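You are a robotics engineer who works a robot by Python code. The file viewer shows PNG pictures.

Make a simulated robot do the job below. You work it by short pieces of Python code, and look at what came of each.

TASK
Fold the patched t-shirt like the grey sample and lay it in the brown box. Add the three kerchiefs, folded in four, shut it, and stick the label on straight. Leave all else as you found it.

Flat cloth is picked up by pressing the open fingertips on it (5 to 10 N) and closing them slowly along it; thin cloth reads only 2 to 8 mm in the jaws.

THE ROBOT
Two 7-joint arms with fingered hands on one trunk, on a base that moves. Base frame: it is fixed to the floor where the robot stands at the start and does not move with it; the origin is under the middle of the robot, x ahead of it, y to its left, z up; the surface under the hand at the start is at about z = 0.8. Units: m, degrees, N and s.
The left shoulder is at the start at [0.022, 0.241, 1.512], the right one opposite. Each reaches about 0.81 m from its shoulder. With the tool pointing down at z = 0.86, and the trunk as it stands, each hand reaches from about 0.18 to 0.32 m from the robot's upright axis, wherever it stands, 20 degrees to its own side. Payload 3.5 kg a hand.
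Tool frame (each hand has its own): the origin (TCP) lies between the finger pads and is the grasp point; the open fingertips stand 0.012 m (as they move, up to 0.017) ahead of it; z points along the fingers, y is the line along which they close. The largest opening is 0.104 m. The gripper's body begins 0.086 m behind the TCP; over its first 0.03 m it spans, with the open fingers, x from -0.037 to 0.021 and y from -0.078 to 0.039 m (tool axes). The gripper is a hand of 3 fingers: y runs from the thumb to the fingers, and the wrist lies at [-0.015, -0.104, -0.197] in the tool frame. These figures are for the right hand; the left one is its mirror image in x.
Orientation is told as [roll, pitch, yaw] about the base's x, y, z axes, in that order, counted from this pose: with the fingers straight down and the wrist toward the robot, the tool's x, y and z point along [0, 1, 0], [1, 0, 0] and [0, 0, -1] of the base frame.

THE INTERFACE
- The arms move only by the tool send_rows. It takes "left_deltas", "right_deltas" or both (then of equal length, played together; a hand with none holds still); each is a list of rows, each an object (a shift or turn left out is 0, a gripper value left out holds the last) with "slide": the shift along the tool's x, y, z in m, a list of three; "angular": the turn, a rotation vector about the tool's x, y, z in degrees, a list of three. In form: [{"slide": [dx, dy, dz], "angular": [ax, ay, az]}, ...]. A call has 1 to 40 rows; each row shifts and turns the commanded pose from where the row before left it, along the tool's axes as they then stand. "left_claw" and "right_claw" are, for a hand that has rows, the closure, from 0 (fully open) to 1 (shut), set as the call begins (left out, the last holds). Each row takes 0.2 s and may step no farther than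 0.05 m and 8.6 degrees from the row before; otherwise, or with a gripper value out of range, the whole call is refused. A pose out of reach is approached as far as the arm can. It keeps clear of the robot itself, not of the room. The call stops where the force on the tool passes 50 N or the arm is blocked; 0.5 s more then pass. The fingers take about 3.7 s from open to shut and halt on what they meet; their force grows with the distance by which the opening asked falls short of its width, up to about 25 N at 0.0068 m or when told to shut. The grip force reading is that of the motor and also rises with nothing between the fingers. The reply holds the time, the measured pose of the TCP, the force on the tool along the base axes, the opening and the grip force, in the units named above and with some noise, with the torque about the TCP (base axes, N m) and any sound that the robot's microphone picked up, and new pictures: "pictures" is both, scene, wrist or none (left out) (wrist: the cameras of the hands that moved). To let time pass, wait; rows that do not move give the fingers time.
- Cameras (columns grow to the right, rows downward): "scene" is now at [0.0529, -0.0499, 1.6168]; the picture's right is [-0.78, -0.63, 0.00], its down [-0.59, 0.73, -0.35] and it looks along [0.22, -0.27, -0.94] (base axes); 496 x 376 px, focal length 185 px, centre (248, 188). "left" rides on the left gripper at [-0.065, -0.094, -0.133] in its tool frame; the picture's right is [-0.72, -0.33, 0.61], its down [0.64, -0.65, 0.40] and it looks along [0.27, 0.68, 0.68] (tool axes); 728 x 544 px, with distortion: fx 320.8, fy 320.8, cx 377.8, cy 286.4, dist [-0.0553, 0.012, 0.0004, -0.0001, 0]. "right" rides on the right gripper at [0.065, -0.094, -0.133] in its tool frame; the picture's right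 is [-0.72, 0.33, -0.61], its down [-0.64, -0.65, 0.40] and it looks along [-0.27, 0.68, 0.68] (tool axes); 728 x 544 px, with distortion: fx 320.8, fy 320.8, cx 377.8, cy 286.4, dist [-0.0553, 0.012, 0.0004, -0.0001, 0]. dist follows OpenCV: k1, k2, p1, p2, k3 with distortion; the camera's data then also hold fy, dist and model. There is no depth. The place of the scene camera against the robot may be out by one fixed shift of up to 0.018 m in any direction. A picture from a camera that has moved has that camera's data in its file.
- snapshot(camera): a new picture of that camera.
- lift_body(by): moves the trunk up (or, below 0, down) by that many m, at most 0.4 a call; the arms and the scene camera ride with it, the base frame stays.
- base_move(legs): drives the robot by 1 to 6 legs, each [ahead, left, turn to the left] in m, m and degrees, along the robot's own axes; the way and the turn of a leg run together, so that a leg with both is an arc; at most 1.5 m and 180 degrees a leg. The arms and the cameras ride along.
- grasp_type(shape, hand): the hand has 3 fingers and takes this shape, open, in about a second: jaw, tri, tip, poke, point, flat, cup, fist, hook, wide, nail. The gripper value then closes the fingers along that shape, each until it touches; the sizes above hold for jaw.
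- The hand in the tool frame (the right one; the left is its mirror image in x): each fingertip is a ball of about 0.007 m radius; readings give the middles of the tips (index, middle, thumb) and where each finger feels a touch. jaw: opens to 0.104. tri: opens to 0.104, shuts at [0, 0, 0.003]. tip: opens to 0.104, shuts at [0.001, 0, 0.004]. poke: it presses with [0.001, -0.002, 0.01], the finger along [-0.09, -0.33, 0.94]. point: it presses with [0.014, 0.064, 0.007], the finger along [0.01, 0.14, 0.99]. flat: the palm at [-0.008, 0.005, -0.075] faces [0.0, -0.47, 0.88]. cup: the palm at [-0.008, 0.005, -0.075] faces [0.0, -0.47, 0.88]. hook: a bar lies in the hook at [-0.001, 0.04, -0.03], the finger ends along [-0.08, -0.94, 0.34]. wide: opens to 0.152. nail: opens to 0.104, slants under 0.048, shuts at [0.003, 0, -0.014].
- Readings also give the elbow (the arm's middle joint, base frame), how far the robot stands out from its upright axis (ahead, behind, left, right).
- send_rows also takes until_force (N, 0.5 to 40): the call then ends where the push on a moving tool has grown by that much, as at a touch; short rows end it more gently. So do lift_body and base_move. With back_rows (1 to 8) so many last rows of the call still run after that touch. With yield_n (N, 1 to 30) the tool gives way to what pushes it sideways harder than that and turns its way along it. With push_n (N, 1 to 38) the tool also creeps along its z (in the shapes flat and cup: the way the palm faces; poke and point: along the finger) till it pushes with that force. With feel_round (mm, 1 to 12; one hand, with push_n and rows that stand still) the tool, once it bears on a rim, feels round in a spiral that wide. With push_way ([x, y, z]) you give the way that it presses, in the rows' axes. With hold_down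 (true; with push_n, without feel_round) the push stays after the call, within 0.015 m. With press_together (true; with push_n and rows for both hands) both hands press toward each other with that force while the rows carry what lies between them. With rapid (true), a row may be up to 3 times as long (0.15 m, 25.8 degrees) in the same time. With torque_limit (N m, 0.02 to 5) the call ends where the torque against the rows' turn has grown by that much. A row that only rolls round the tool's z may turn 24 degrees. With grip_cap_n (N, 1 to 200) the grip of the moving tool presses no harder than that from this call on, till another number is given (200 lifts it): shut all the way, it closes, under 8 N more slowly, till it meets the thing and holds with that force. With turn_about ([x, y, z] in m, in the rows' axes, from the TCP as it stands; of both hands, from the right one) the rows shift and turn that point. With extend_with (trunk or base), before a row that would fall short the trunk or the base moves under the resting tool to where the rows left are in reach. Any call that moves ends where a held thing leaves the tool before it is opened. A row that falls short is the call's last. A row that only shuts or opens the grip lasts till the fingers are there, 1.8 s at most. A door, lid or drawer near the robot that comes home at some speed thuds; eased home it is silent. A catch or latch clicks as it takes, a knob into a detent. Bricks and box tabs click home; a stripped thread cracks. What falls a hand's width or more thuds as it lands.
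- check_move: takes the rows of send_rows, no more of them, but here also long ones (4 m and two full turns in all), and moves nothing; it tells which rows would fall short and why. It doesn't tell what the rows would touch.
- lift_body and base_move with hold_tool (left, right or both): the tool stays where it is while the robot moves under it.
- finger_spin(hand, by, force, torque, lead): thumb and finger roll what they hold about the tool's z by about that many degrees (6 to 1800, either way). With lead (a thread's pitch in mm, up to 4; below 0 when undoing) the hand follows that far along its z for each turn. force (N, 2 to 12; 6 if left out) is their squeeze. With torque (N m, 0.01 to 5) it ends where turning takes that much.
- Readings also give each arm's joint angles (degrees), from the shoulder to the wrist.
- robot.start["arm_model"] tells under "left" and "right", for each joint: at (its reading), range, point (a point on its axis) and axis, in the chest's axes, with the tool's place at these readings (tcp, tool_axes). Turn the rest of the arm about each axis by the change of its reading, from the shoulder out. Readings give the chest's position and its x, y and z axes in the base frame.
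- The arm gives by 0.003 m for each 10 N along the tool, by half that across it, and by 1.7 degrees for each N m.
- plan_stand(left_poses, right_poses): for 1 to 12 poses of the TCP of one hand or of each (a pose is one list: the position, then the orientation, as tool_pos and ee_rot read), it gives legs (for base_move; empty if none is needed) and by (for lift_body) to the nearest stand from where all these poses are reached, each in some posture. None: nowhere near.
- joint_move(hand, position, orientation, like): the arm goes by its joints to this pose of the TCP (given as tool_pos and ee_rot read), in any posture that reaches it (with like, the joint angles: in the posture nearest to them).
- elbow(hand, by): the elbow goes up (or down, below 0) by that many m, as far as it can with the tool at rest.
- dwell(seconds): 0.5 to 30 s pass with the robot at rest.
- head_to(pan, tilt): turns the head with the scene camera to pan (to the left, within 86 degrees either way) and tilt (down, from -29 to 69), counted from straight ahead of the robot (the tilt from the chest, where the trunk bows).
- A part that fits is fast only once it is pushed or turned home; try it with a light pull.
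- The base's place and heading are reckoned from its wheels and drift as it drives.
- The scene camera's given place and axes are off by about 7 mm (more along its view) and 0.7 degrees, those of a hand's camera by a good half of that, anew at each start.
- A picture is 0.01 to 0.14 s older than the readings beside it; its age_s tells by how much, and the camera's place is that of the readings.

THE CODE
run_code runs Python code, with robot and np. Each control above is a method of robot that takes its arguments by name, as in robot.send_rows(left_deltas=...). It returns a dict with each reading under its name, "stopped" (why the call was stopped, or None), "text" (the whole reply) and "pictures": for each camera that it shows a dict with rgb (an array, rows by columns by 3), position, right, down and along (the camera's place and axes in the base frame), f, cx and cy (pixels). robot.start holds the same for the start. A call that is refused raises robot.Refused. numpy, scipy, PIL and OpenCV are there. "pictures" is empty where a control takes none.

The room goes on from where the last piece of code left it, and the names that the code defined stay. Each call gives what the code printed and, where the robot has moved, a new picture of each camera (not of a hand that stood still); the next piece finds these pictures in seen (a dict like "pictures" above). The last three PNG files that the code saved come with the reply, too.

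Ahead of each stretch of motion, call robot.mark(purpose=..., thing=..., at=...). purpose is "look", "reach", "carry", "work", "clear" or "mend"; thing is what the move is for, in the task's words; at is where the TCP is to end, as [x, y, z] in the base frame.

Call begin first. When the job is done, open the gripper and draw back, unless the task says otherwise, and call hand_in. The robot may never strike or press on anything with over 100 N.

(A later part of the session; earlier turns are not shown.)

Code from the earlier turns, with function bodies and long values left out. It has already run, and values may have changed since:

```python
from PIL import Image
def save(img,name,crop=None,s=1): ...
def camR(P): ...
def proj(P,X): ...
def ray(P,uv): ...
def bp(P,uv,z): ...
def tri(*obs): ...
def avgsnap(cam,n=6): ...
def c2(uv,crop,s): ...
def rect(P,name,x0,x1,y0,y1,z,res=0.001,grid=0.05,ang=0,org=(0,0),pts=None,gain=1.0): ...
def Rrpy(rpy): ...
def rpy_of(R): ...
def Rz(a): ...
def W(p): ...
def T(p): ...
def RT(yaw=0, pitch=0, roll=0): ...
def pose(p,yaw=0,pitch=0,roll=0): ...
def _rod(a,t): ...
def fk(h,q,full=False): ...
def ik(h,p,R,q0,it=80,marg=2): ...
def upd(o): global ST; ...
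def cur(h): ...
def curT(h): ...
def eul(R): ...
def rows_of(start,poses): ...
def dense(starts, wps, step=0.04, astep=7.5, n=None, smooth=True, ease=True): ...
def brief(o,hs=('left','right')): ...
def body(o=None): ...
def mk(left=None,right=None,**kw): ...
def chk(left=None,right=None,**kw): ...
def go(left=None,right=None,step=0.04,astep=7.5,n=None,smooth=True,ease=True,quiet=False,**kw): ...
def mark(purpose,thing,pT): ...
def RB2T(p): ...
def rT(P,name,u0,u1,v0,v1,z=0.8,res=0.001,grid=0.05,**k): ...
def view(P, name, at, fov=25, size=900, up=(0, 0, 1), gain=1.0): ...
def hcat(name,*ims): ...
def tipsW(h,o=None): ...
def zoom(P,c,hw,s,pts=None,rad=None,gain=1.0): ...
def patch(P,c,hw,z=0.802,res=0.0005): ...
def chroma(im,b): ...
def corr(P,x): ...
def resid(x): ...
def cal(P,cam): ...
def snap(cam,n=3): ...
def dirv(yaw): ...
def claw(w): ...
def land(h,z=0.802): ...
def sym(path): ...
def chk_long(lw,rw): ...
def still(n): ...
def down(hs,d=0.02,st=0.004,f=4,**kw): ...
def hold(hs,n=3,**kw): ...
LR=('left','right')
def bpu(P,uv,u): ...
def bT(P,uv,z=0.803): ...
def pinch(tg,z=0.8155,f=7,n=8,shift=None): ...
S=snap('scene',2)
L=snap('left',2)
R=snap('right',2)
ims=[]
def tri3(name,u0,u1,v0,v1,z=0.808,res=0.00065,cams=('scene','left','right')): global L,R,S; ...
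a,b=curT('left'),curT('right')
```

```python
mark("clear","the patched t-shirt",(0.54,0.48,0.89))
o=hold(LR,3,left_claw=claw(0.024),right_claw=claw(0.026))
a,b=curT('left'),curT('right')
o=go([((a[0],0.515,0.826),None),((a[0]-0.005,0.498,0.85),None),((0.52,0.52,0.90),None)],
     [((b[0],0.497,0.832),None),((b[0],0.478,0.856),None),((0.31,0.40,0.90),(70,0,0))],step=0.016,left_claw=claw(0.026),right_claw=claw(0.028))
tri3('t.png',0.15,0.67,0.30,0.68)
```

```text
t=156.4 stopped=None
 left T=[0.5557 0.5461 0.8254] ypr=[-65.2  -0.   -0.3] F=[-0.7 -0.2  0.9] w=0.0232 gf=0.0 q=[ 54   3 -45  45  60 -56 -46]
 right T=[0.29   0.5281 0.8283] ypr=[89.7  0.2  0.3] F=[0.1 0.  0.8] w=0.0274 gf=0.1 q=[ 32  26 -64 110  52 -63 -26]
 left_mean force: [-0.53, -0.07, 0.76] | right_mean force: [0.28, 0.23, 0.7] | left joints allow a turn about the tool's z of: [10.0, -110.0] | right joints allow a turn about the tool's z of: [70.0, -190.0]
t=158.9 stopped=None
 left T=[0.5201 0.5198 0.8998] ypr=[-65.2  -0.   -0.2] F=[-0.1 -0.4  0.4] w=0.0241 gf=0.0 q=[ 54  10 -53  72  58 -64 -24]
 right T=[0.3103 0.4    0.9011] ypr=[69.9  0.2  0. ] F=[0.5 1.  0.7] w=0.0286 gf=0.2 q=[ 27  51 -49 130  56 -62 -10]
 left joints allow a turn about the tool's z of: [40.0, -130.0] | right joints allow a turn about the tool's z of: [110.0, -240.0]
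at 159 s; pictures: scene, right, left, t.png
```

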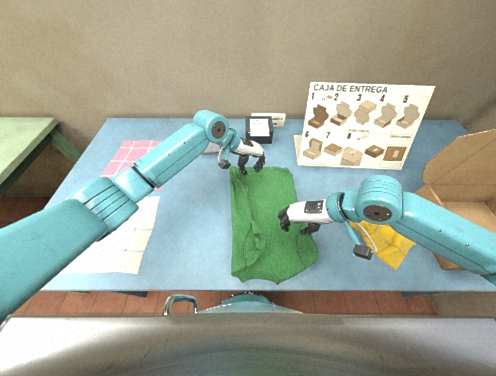

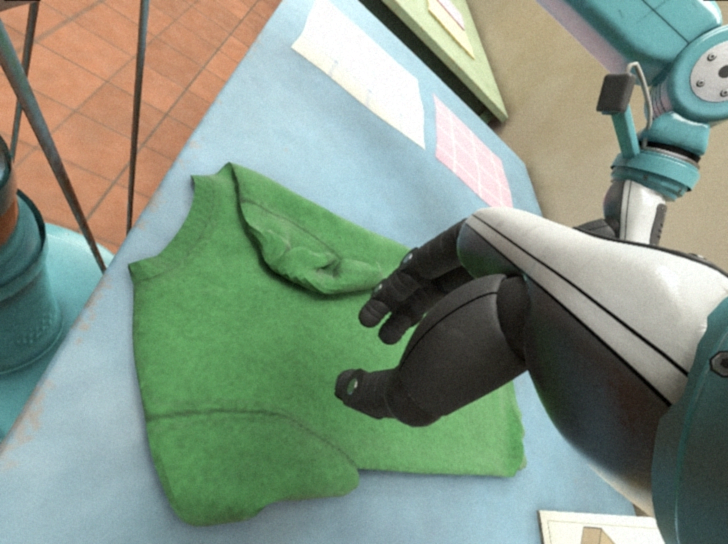

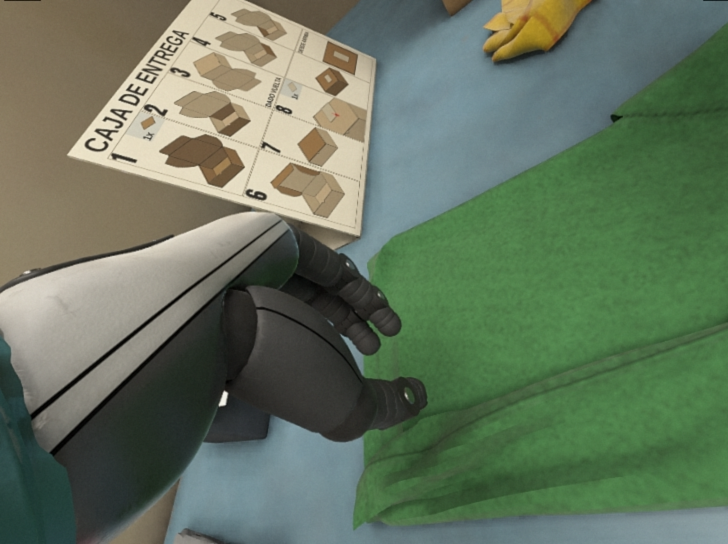

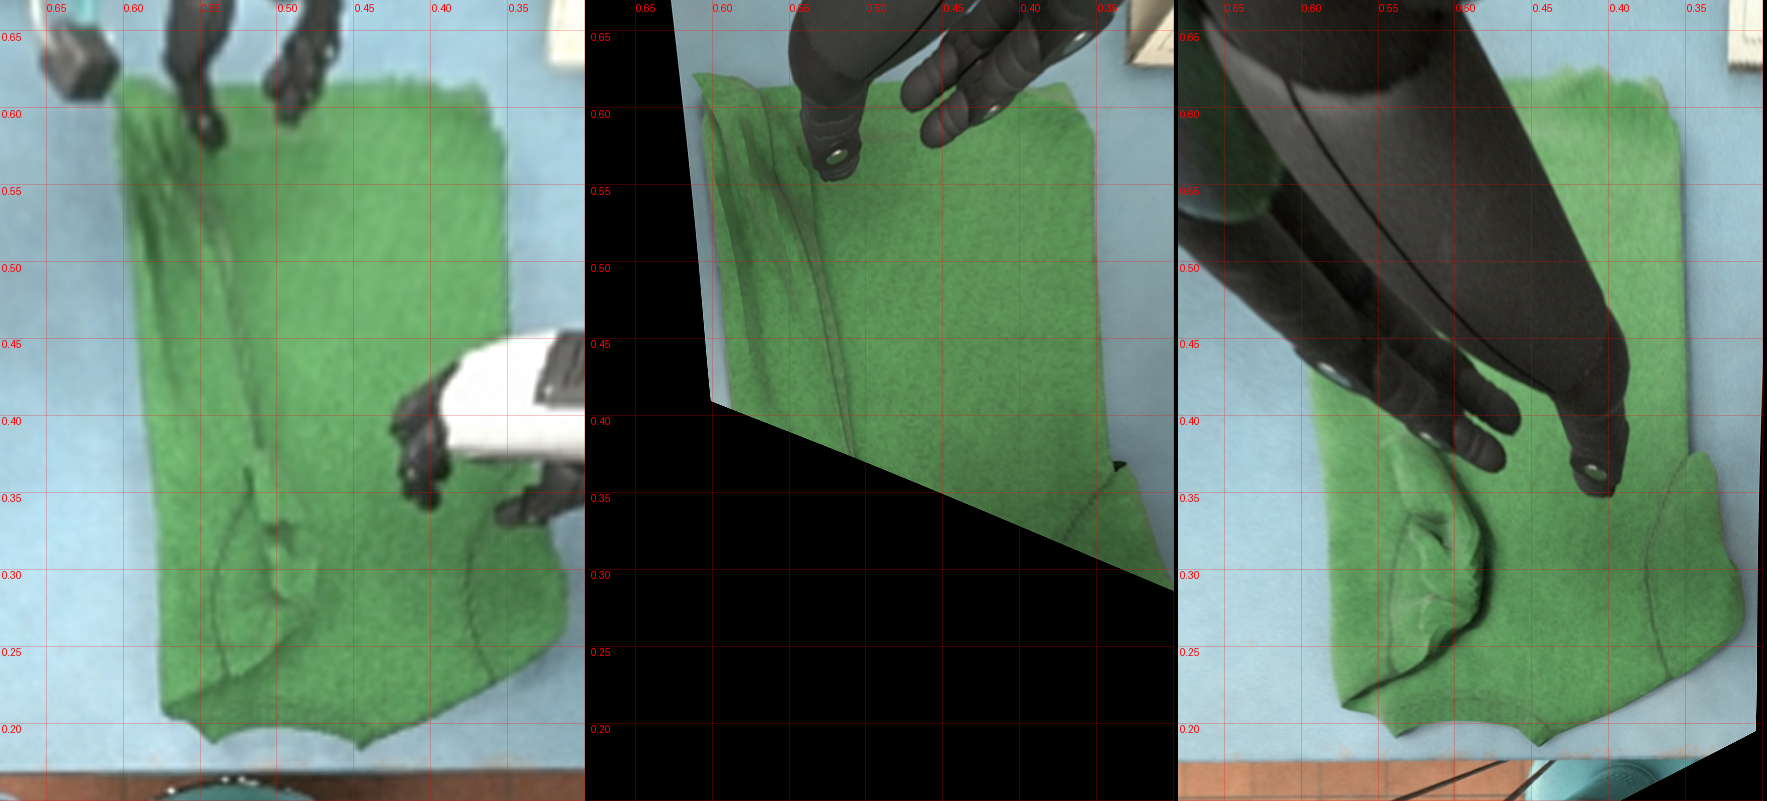

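```python
yr=65
pr=np.array([0.552,0.354-0.003,0])+0.020*dirv(yr); pl=np.array([0.280,0.327,0])
rw=[((0.40,0.33,0.91),(60,0,0)),((0.52,0.345,0.88),(62,0,0)),((pr[0],pr[1],0.828),(yr,0,0))]
lw=[((0.44,0.57,0.92),(-70,0,0)),((0.32,0.46,0.90),(-85,0,0)),((pl[0],pl[1],0.835),(-90,0,0))]
o=chk(lw,rw)
o2=chk_long(lw+[((pl[0],pl[1],0.813),(-90,0,0)),((pl[0],0.41,0.87),(-90,0,0)),((pl[0],0.49,0.82),(-90,0,0))],rw+[((pr[0],pr[1],0.813),(yr,0,0)),((pr[0],0.42,0.86),(yr,0,0)),((pr[0],0.50,0.818),(yr,0,0))])
if 'every row' in o['text'] and 'every row' in o2['text']:
    mark("reach","the patched t-shirt's right side",(pr[0],pr[1],0.813))
    o=go(lw,rw,left_claw=claw(0.027),right_claw=claw(0.026))
    L=snap('left',3);R=snap('right',3)
    hcat('a.png',zoom(L,(400,360),100,4,land('left',0.805),0.003,1.4),zoom(R,(355,350),100,4,land('right'),0.003,1.3))
```

```text
12 rows: every row is in reach
left fingertips at the last pose, as now bent (base frame): [[0.375, 0.17, 0.831], [0.39, 0.163, 0.831], [0.396, 0.205, 0.832]]
right fingertips at the last pose, as now bent (base frame): [[0.673, 0.132, 0.824], [0.685, 0.119, 0.824], [0.645, 0.099, 0.825]]
every row is in reach
t=161.9 stopped=None
 left T=[0.2798 0.3263 0.8352] ypr=[-89.8  -0.2   0.2] F=[-0.7 -0.5  0.3] w=0.0252 gf=0.1 q=[ 47  -7 -82  80  46 -56 -10]
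 right T=[0.5598 0.3702 0.8276] ypr=[65.2 -0.4 -0.3] F=[-0.1 -0.   0.8] w=0.0274 gf=0.0 q=[ 53  22 -48  54  75 -59 -55]
 left joints allow a turn about the tool's z of: [50.0, -40.0] | right joints allow a turn about the tool's z of: [110.0, -20.0]
at 162 s; pictures: scene, right, left, a.png
```

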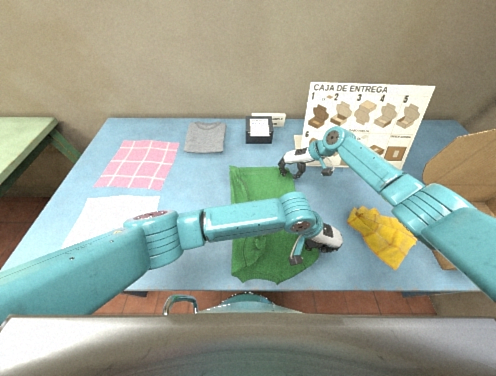

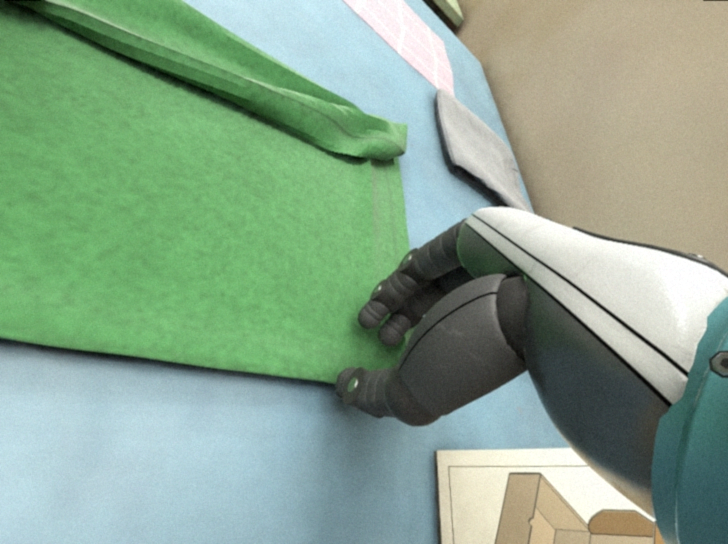

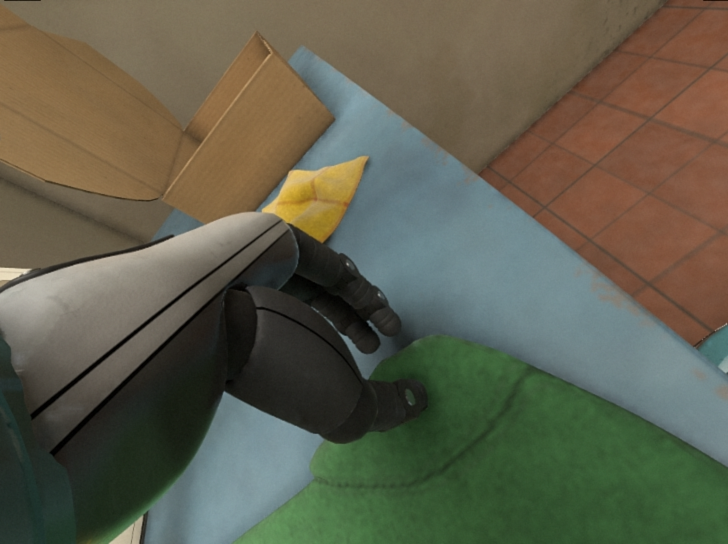

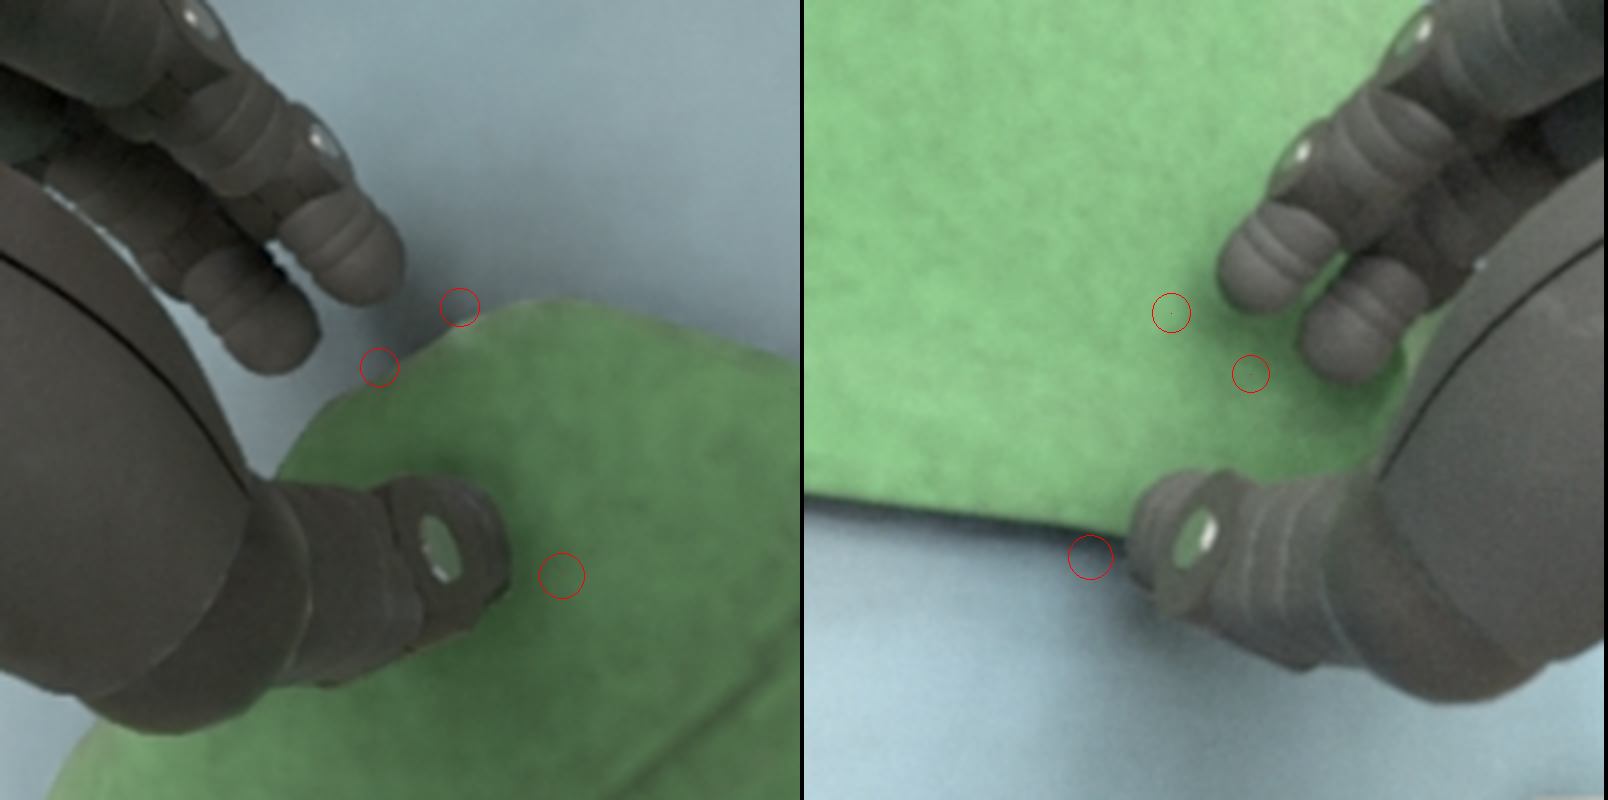

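```python
mark("work","fold the patched t-shirt's right side in",(0.56,0.462,0.825))
o=pinch({'left':None,'right':None},z={'left':0.817,'right':0.816},n=7,shift={'right':(0.002,0.008),'left':(0,0.008)})
a,b=curT('left'),curT('right')
o=go([((a[0]+0.002,0.357,0.848),None),((a[0]+0.003,0.400,0.868),None),((a[0]+0.003,0.428,0.853),None),((a[0]+0.003,0.446,0.829),None)],
     [((b[0]-0.002,0.392,0.840),None),((b[0]-0.003,0.420,0.854),None),((b[0]-0.003,0.445,0.844),None),((b[0]-0.003,0.461,0.826),None)],step=0.012)
tri3('t.png',0.15,0.67,0.30,0.68)
```

```text
pressed [('left', 0.8131, 2.3, 0.0277), ('right', 0.8129, 5.8, 0.0274)]
t=166.3 stopped=None
 left T=[0.2802 0.3343 0.8131] ypr=[-89.8  -0.2   0.3] F=[-0.1  0.3  7. ] w=0.0000 gf=25.2 q=[ 48  -6 -86  78  48 -51  -9]
 right T=[0.5631 0.3788 0.8133] ypr=[65.1 -0.  -0.3] F=[-0.3 -0.5  8.3] w=0.0000 gf=25.2 q=[ 53  18 -48  48  76 -57 -59]
 left_mean force: [-0.62, 0.33, 7.46] | right_mean force: [0.41, 0.23, 8.35] | left joints allow a turn about the tool's z of: [50.0, -40.0] | right joints allow a turn about the tool's z of: [110.0, -10.0]
t=169.8 stopped=None
 left T=[0.2839 0.4458 0.8265] ypr=[-89.7  -0.1   0.2] F=[ 0.1 -0.6  0.9] w=0.0000 gf=24.9 q=[ 49  16 -86 101  50 -53  -8]
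 right T=[0.5588 0.4601 0.8215] ypr=[65.1 -0.2 -0.1] F=[-0.2 -0.1  0.6] w=0.0000 gf=2.8 q=[ 54  11 -51  49  69 -55 -48]
 left joints allow a turn about the tool's z of: [120.0, -70.0] | right joints allow a turn about the tool's z of: [120.0, -10.0]
at 170 s; pictures: scene, right, left, t.png
```

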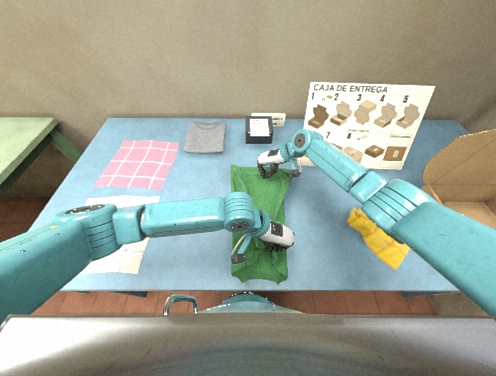

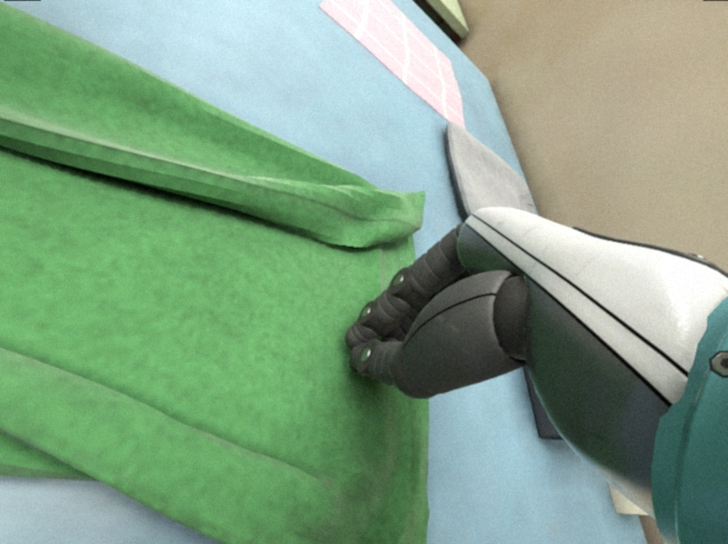

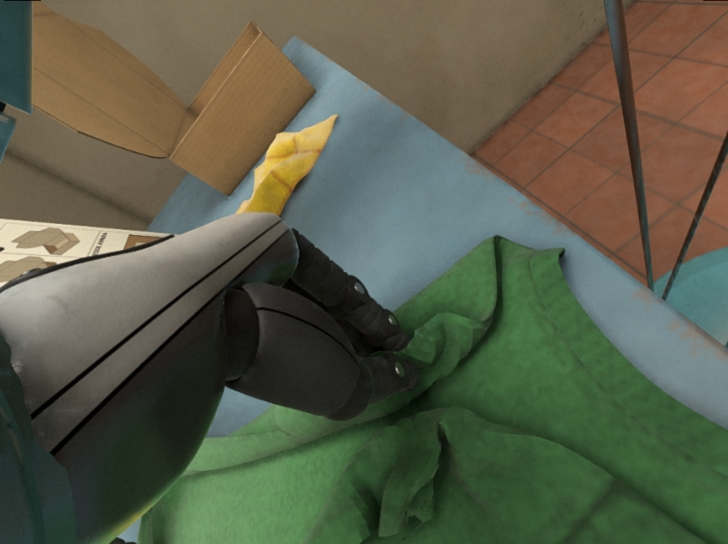

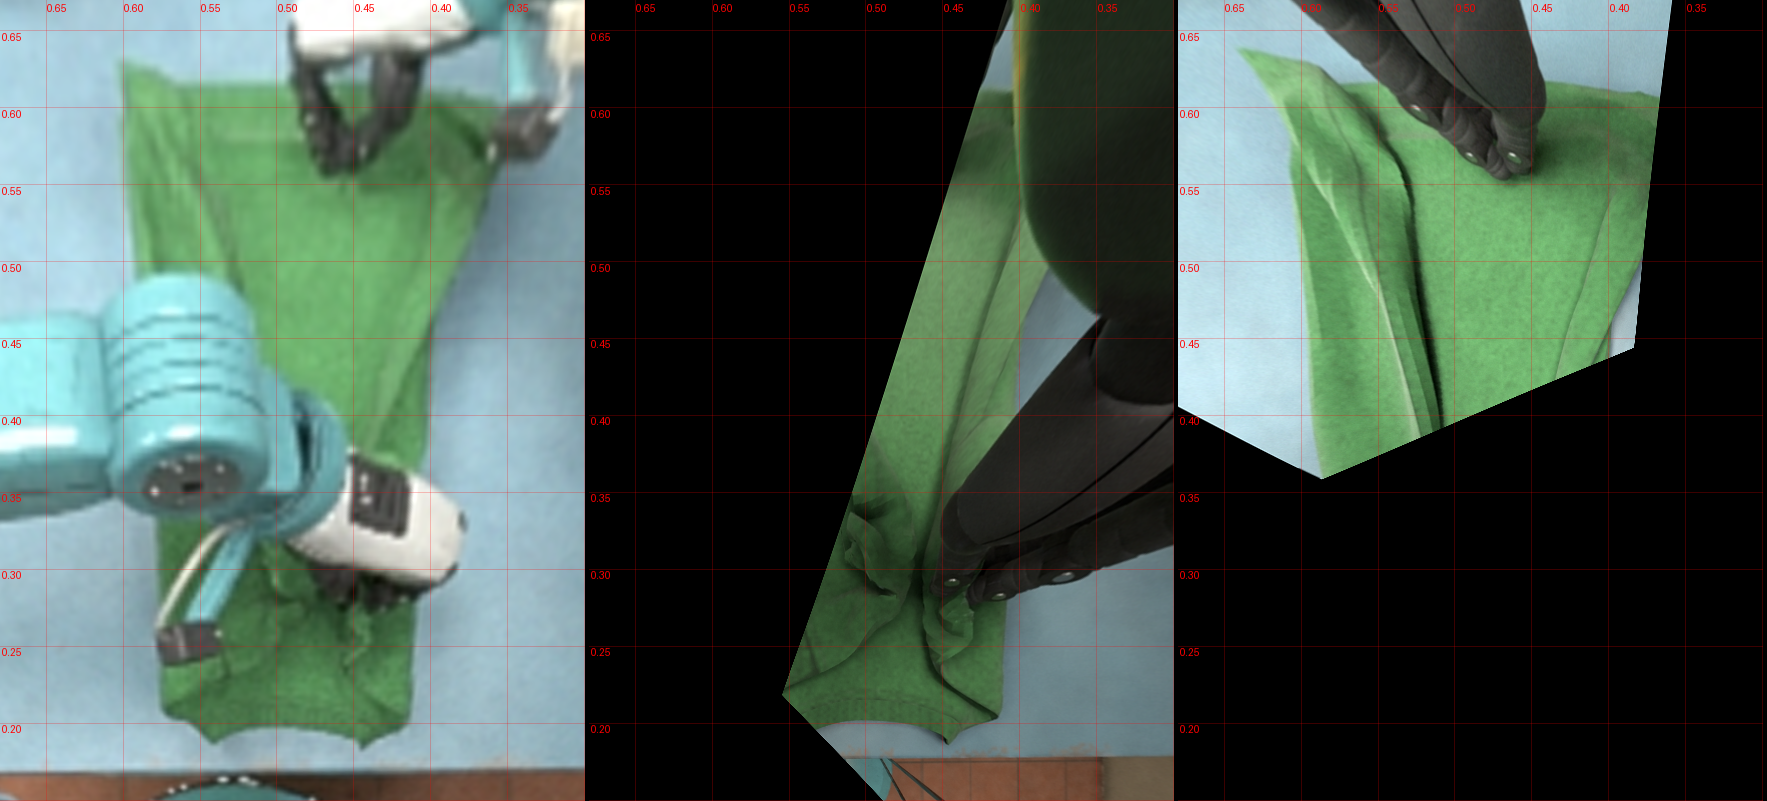

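```python
mark("mend","the patched t-shirt's right edge at the hem",(0.565,0.375,0.813))
o=go(None,[((0.558,0.445,0.85),None),((0.56,0.395,0.858),None),((0.565,0.373,0.84),(60,0,0))],step=0.025,right_claw=claw(0.036))
R=snap('right',3); S=snap('scene',2)
hcat('a.png',zoom(R,(355,350),130,3,land('right'),0.003,1.2),rT(R,None,0.40,0.66,0.30,0.52,z=0.806,res=0.00035))
```

```text
t=171.4 stopped=None
 right T=[0.5657 0.3723 0.8395] ypr=[60.2 -0.   0. ] F=[0.1 0.3 0.6] w=0.0361 gf=0.1 q=[ 52  22 -46  57  71 -58 -47]
 right joints allow a turn about the tool's z of: [140.0, -20.0]
at 171 s; pictures: scene, right, a.png
```

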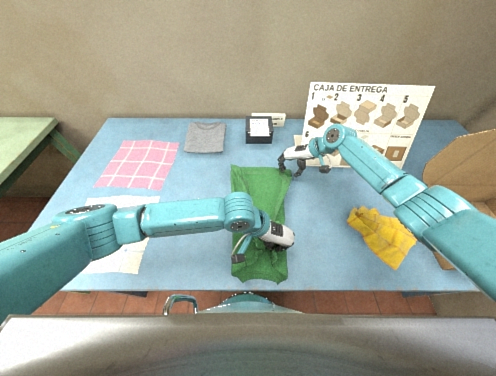

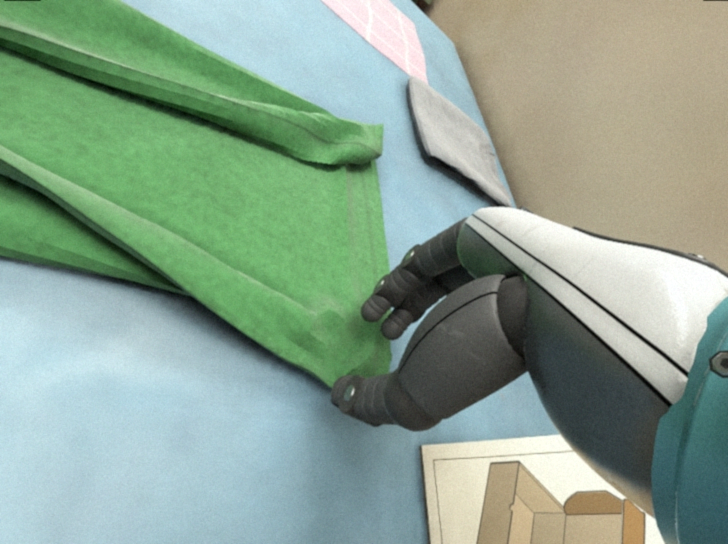

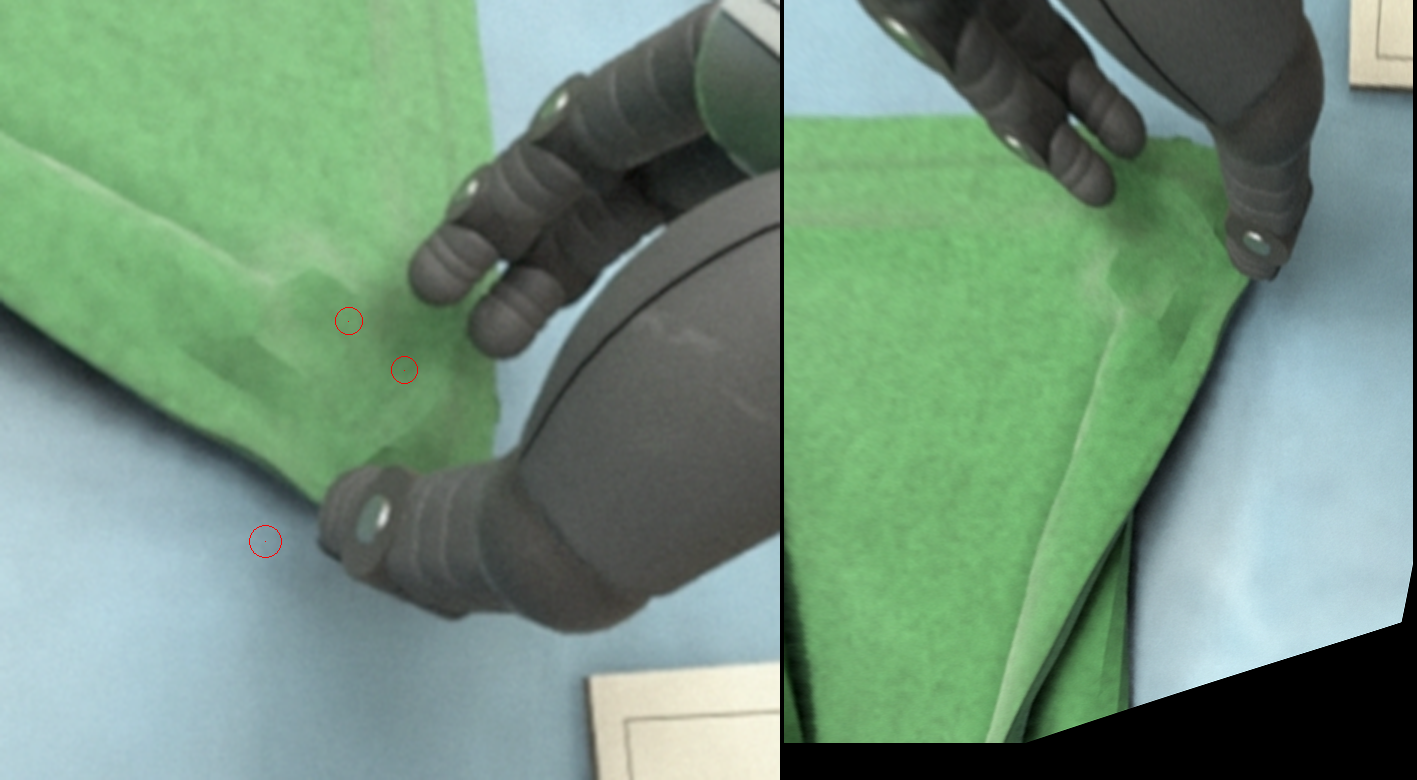

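```python
o=pinch({'right':(0.563,0.376)},z=0.816,n=8,shift={'right':(0.001,0.004)})
b=curT('right')
mark("work","fold the patched t-shirt's right side in",(0.56,0.462,0.825))
o=go(None,[((b[0]-0.002,0.394,0.840),None),((b[0]-0.003,0.420,0.853),None),((b[0]-0.003,0.445,0.844),None),((b[0]-0.003,0.460,0.827),None)],step=0.012,right_claw=1.0)
tri3('t.png',0.15,0.67,0.30,0.68)
```

```text
pressed [('right', 0.8132, 4.6, 0.0364)]
t=175.5 stopped=None
 right T=[0.5646 0.3819 0.8127] ypr=[60.2  0.2 -0.2] F=[-1.8  0.1  7.1] w=0.0000 gf=24.8 q=[ 51  19 -46  52  71 -55 -51]
 left_mean force: [-0.3, -0.51, 0.61] | right_mean force: [1.27, 0.87, 7.06] | right_touch: [-, -, [0.0034, -0.0148, 0.0127]] | right joints allow a turn about the tool's z of: [130.0, -20.0]
t=178.4 stopped=None
 right T=[0.561  0.4593 0.8236] ypr=[60.2 -0.  -0.1] F=[ 0.  -0.3  1. ] w=0.0000 gf=24.7 q=[ 52  12 -49  53  64 -54 -40]
 right joints allow a turn about the tool's z of: [120.0, -20.0]
at 183 s; pictures: scene, right, t.png
```

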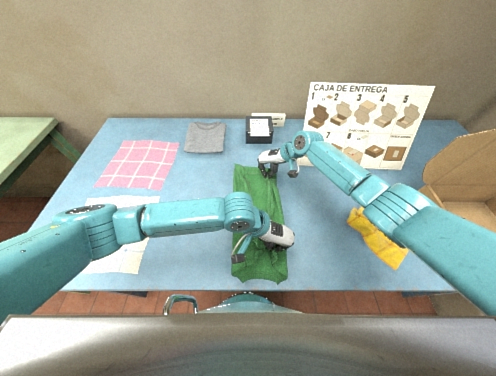

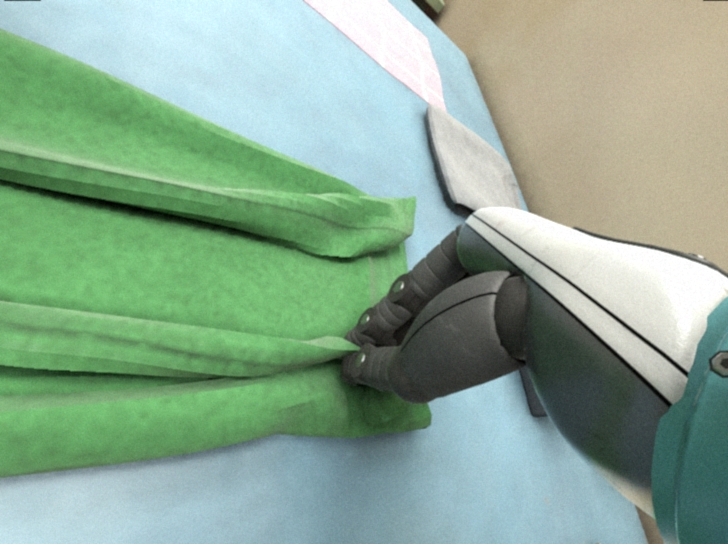

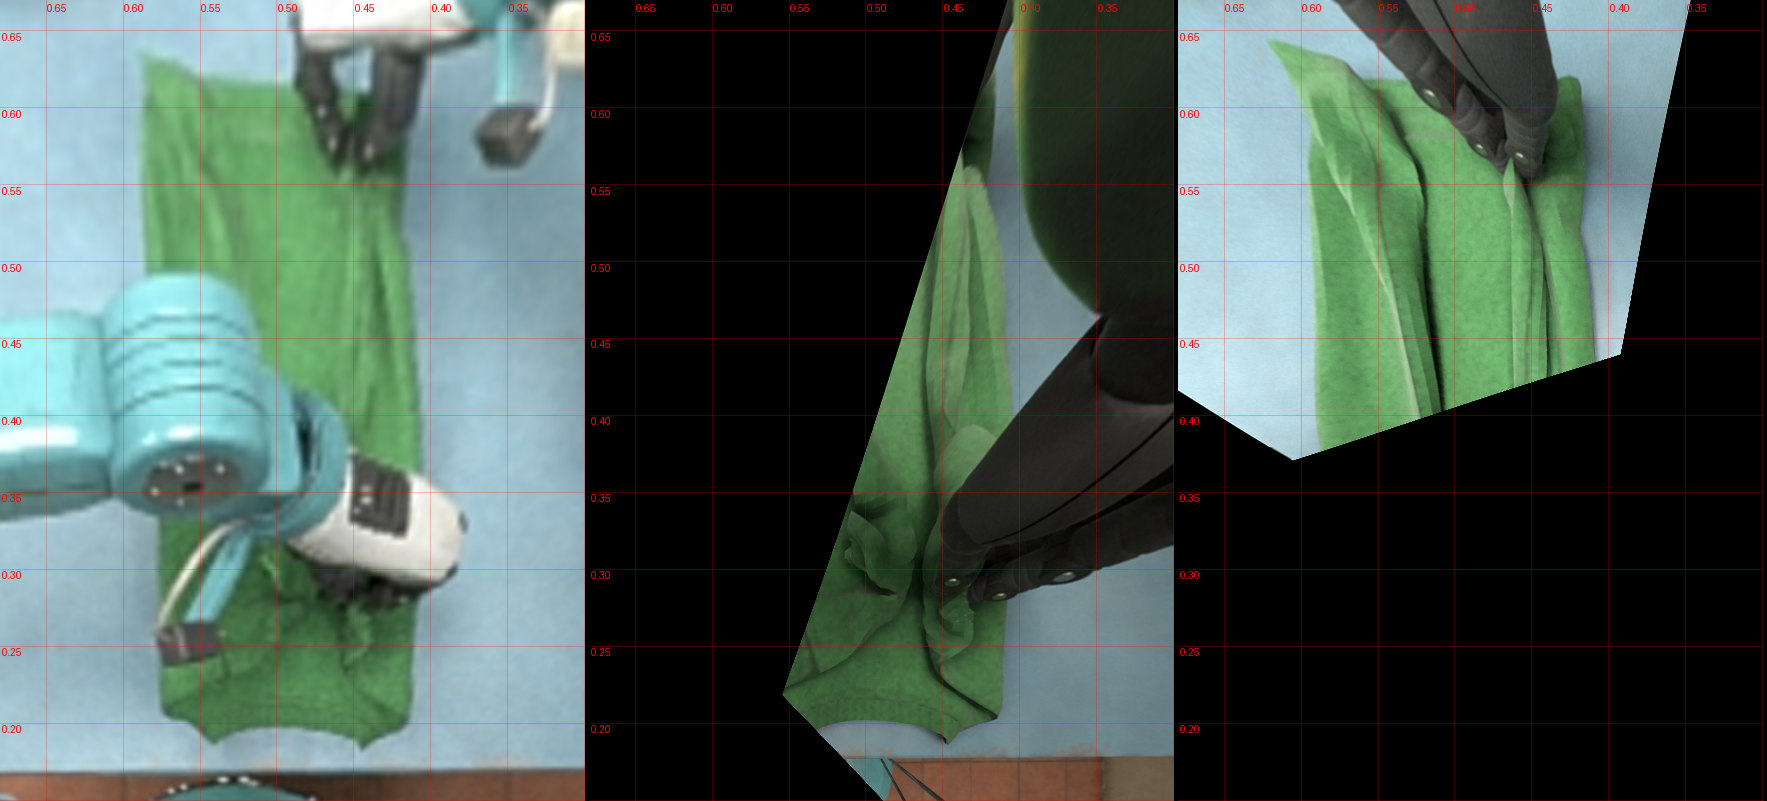

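```python
mark("clear","the patched t-shirt",(0.52,0.42,0.91))
o=hold(LR,4,left_claw=claw(0.03),right_claw=claw(0.034))
a,b=curT('left'),curT('right')
o=go([((a[0],0.476,0.830),None),((a[0],0.497,0.856),None),((0.36,0.66,0.92),(-55,0,0))],
     [((b[0],0.493,0.823),None),((b[0]-0.005,0.505,0.85),None),((0.52,0.37,0.92),(35,0,0))],step=0.02,left_claw=claw(0.04),right_claw=claw(0.04))
tri3('t.png',0.15,0.67,0.33,0.68)
```

```text
t=184.5 stopped=None
 left T=[0.2838 0.4457 0.8267] ypr=[-89.8  -0.1   0.2] F=[-0.4 -0.6  0.5] w=0.0314 gf=0.0 q=[ 49  16 -86 101  50 -53  -8]
 right T=[0.561 0.459 0.824] ypr=[60.2 -0.  -0.1] F=[ 0.1 -0.2  0.7] w=0.0347 gf=0.0 q=[ 52  12 -49  53  64 -54 -40]
 left_mean force: [-0.44, -0.43, 0.54] | right_mean force: [0.03, -0.21, 0.65] | left joints allow a turn about the tool's z of: [120.0, -70.0] | right joints allow a turn about the tool's z of: [120.0, -20.0]
t=187.7 stopped=None
 left T=[0.3606 0.6606 0.9189] ypr=[-55.1  -0.3  -0.3] F=[-0.7 -0.6  0.2] w=0.0392 gf=0.0 q=[ 48  55 -67 126  52 -55  13]
 right T=[0.52   0.3706 0.9197] ypr=[34.9 -0.1  0.2] F=[0.2 0.8 1. ] w=0.0392 gf=0.0 q=[ 44  34 -43  96  46 -67   6]
 left joints allow a turn about the tool's z of: [200.0, -80.0] | right joints allow a turn about the tool's z of: [140.0, -90.0]
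at 188 s; pictures: scene, right, left, t.png
```

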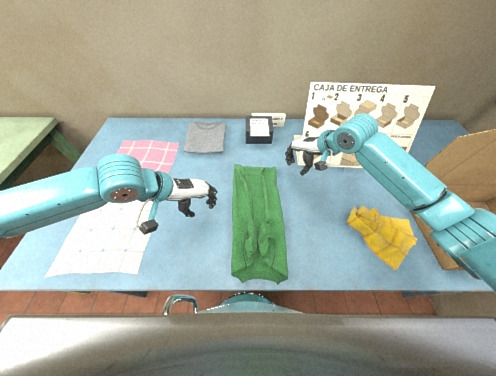

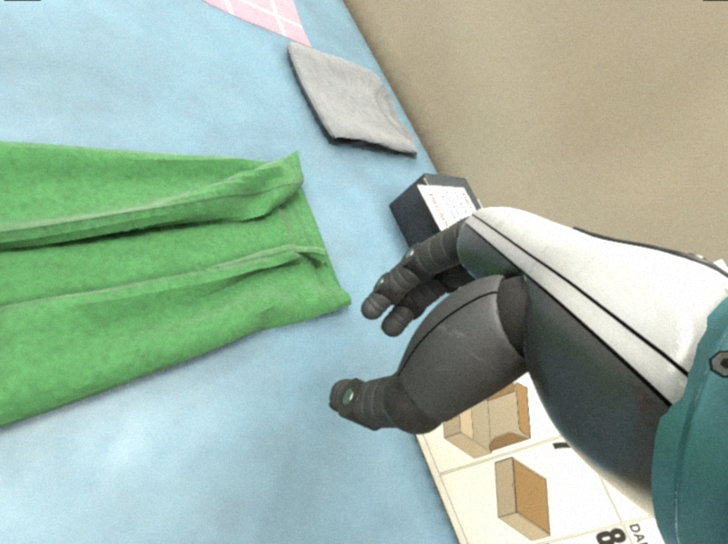

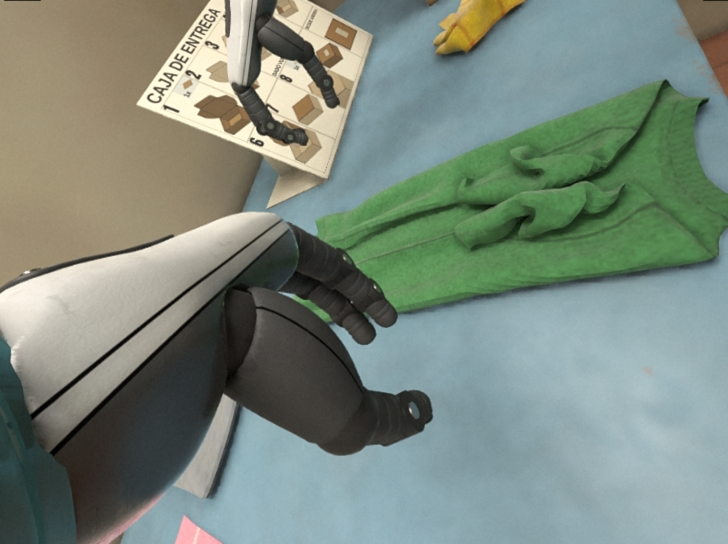

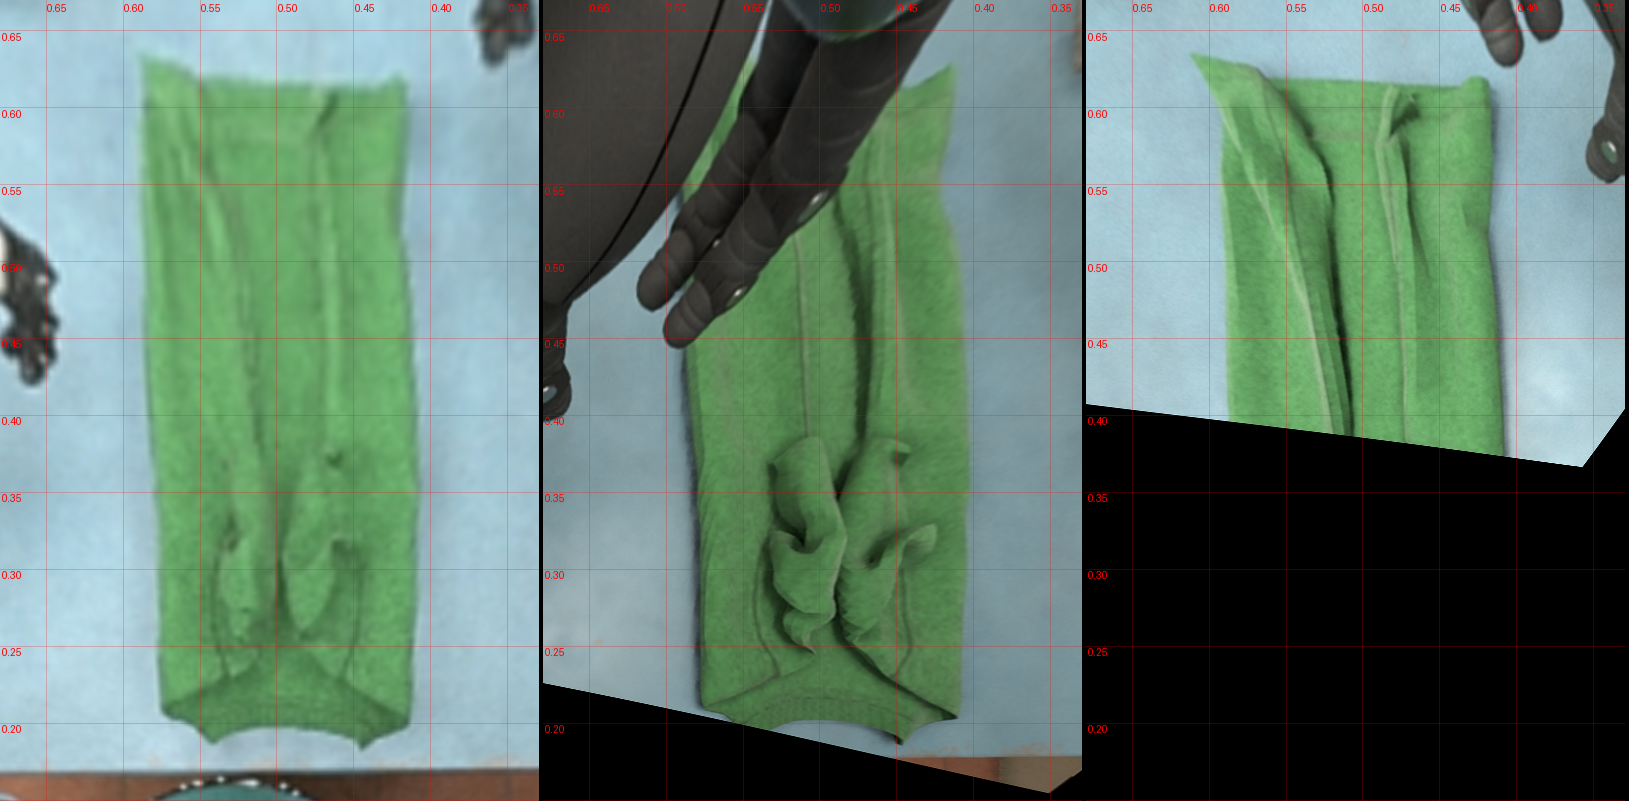

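```python
L=snap('left',5); S=snap('scene',8)
VL=view(L,None,(0.31,0.495,0.815),30,850,gain=1.35); VS=view(S,None,(0.31,0.495,0.815),16,850,up=(1,0,0),gain=1.2)
hcat('a.png',VL,VS)
```

```text
at 188 s; pictures: a.png
```

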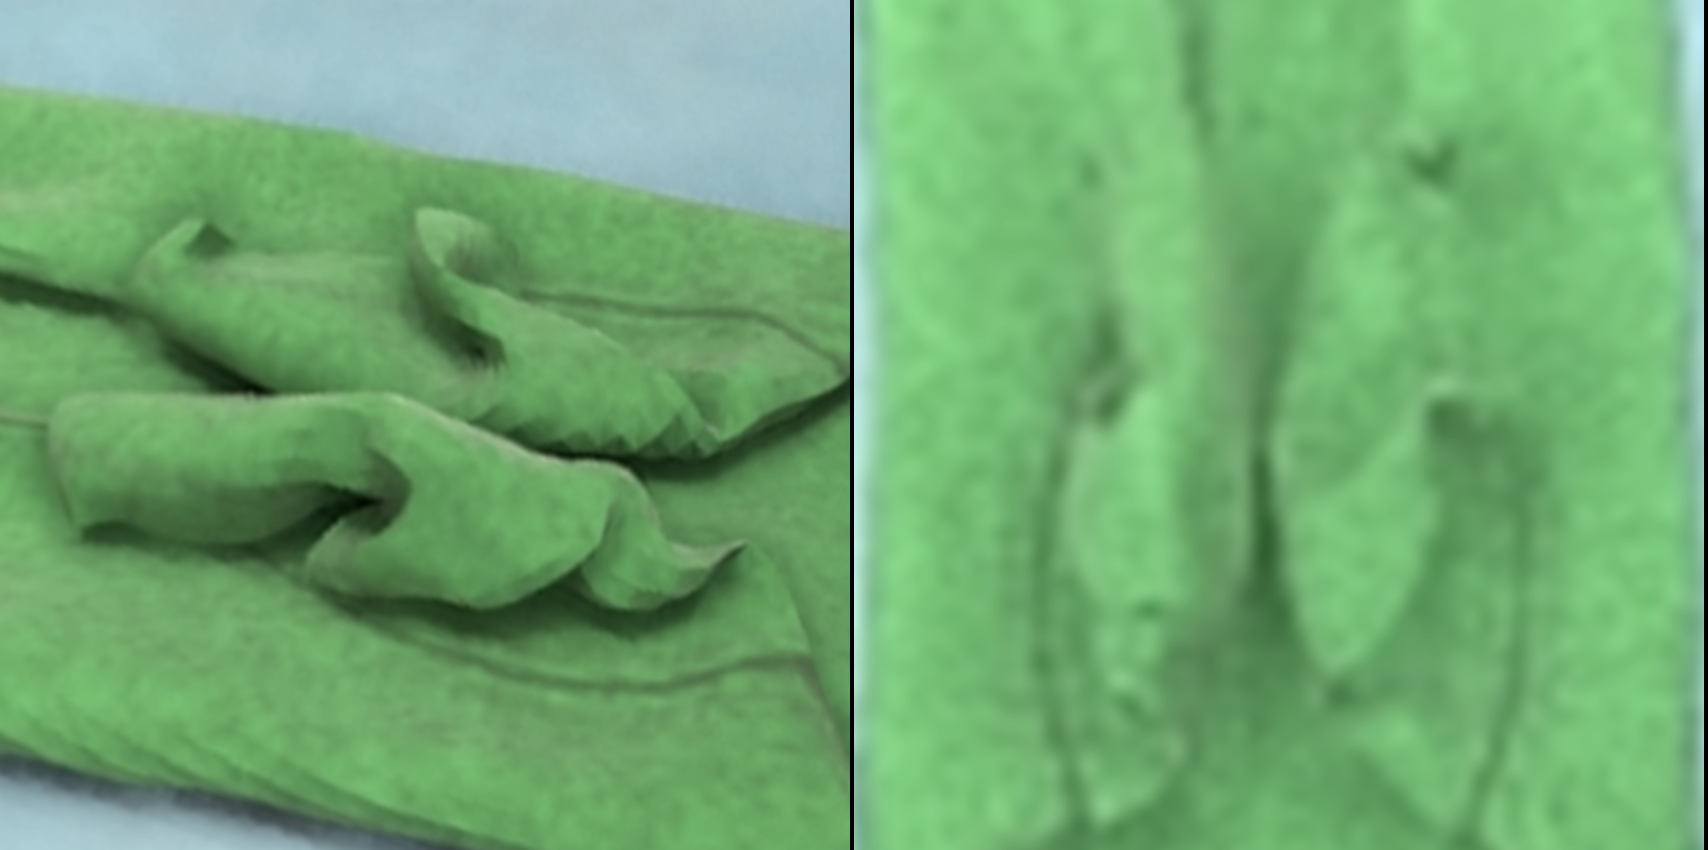

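```python
def ok(o): return 'every row' in o['text']
pl=(0.592,0.560); pr=(0.588,0.443)
lw=[((0.52,0.60,0.90),(-42,0,0)),((pl[0],pl[1],0.838),(-35,0,0))]
rw=[((0.56,0.41,0.89),(35,0,0)),((pr[0],pr[1],0.835),(35,0,0))]
o=chk(lw,rw)
o2=chk_long(lw+[((pl[0],pl[1],0.812),(-35,0,0)),((0.46,pl[1],0.95),(-35,15,0))],rw+[((pr[0],pr[1],0.812),(35,0,0)),((0.46,pr[1],0.95),(35,15,0))])
o3=chk_long(lw+[((0.46,pl[1],0.95),(-35,15,0)),((0.34,pl[1],0.83),(-40,25,0))],rw+[((0.46,pr[1],0.95),(35,15,0)),((0.34,pr[1],0.83),(40,25,0))])
o4=chk_long(lw+[((0.41,pl[1],0.97),(-40,15,0)),((0.235,pl[1],0.83),(-60,15,0))],rw+[((0.41,pr[1],0.97),(40,15,0)),((0.235,pr[1],0.83),(60,15,0))])
```

```text
7 rows: every row is in reach
left fingertips at the last pose, as now bent (base frame): [[0.776, 0.249, 0.835], [0.791, 0.257, 0.835], [0.753, 0.299, 0.836]]
right fingertips at the last pose, as now bent (base frame): [[0.742, 0.18, 0.831], [0.745, 0.163, 0.831], [0.689, 0.163, 0.832]]
every row is in reach
every row is in reach
every row is in reach
at 188 s; pictures: scene
```

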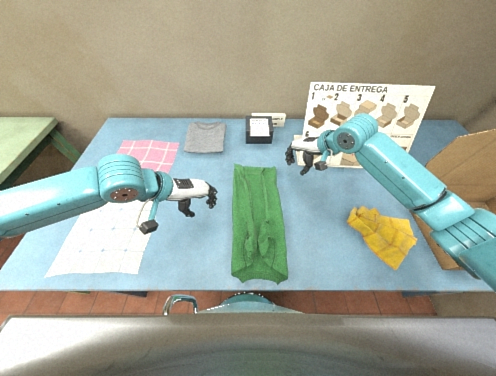

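```python
mark("reach","the patched t-shirt's hem corners",(pl[0],pl[1],0.813))
o=go(lw,rw,left_claw=claw(0.04),right_claw=claw(0.04))
L=snap('left',3);R=snap('right',3)
hcat('a.png',zoom(L,(400,360),130,3,land('left',0.806),0.003,1.4),zoom(R,(355,350),130,3,land('right',0.806),0.003,1.3))
```

```text
t=189.6 stopped=None
 left T=[0.5922 0.5599 0.8399] ypr=[-35.2   0.2   0.2] F=[-0.1  0.1  0.4] w=0.0392 gf=0.0 q=[ 60   9 -68  53  49 -44   6]
 right T=[0.588  0.442  0.8353] ypr=[35.  -0.   0.1] F=[0.5 0.2 0.7] w=0.0392 gf=0.0 q=[ 51  13 -48  60  43 -51  -4]
 left joints allow a turn about the tool's z of: [20.0, -70.0] | right joints allow a turn about the tool's z of: [90.0, -30.0]
at 190 s; pictures: scene, right, left, a.png
```

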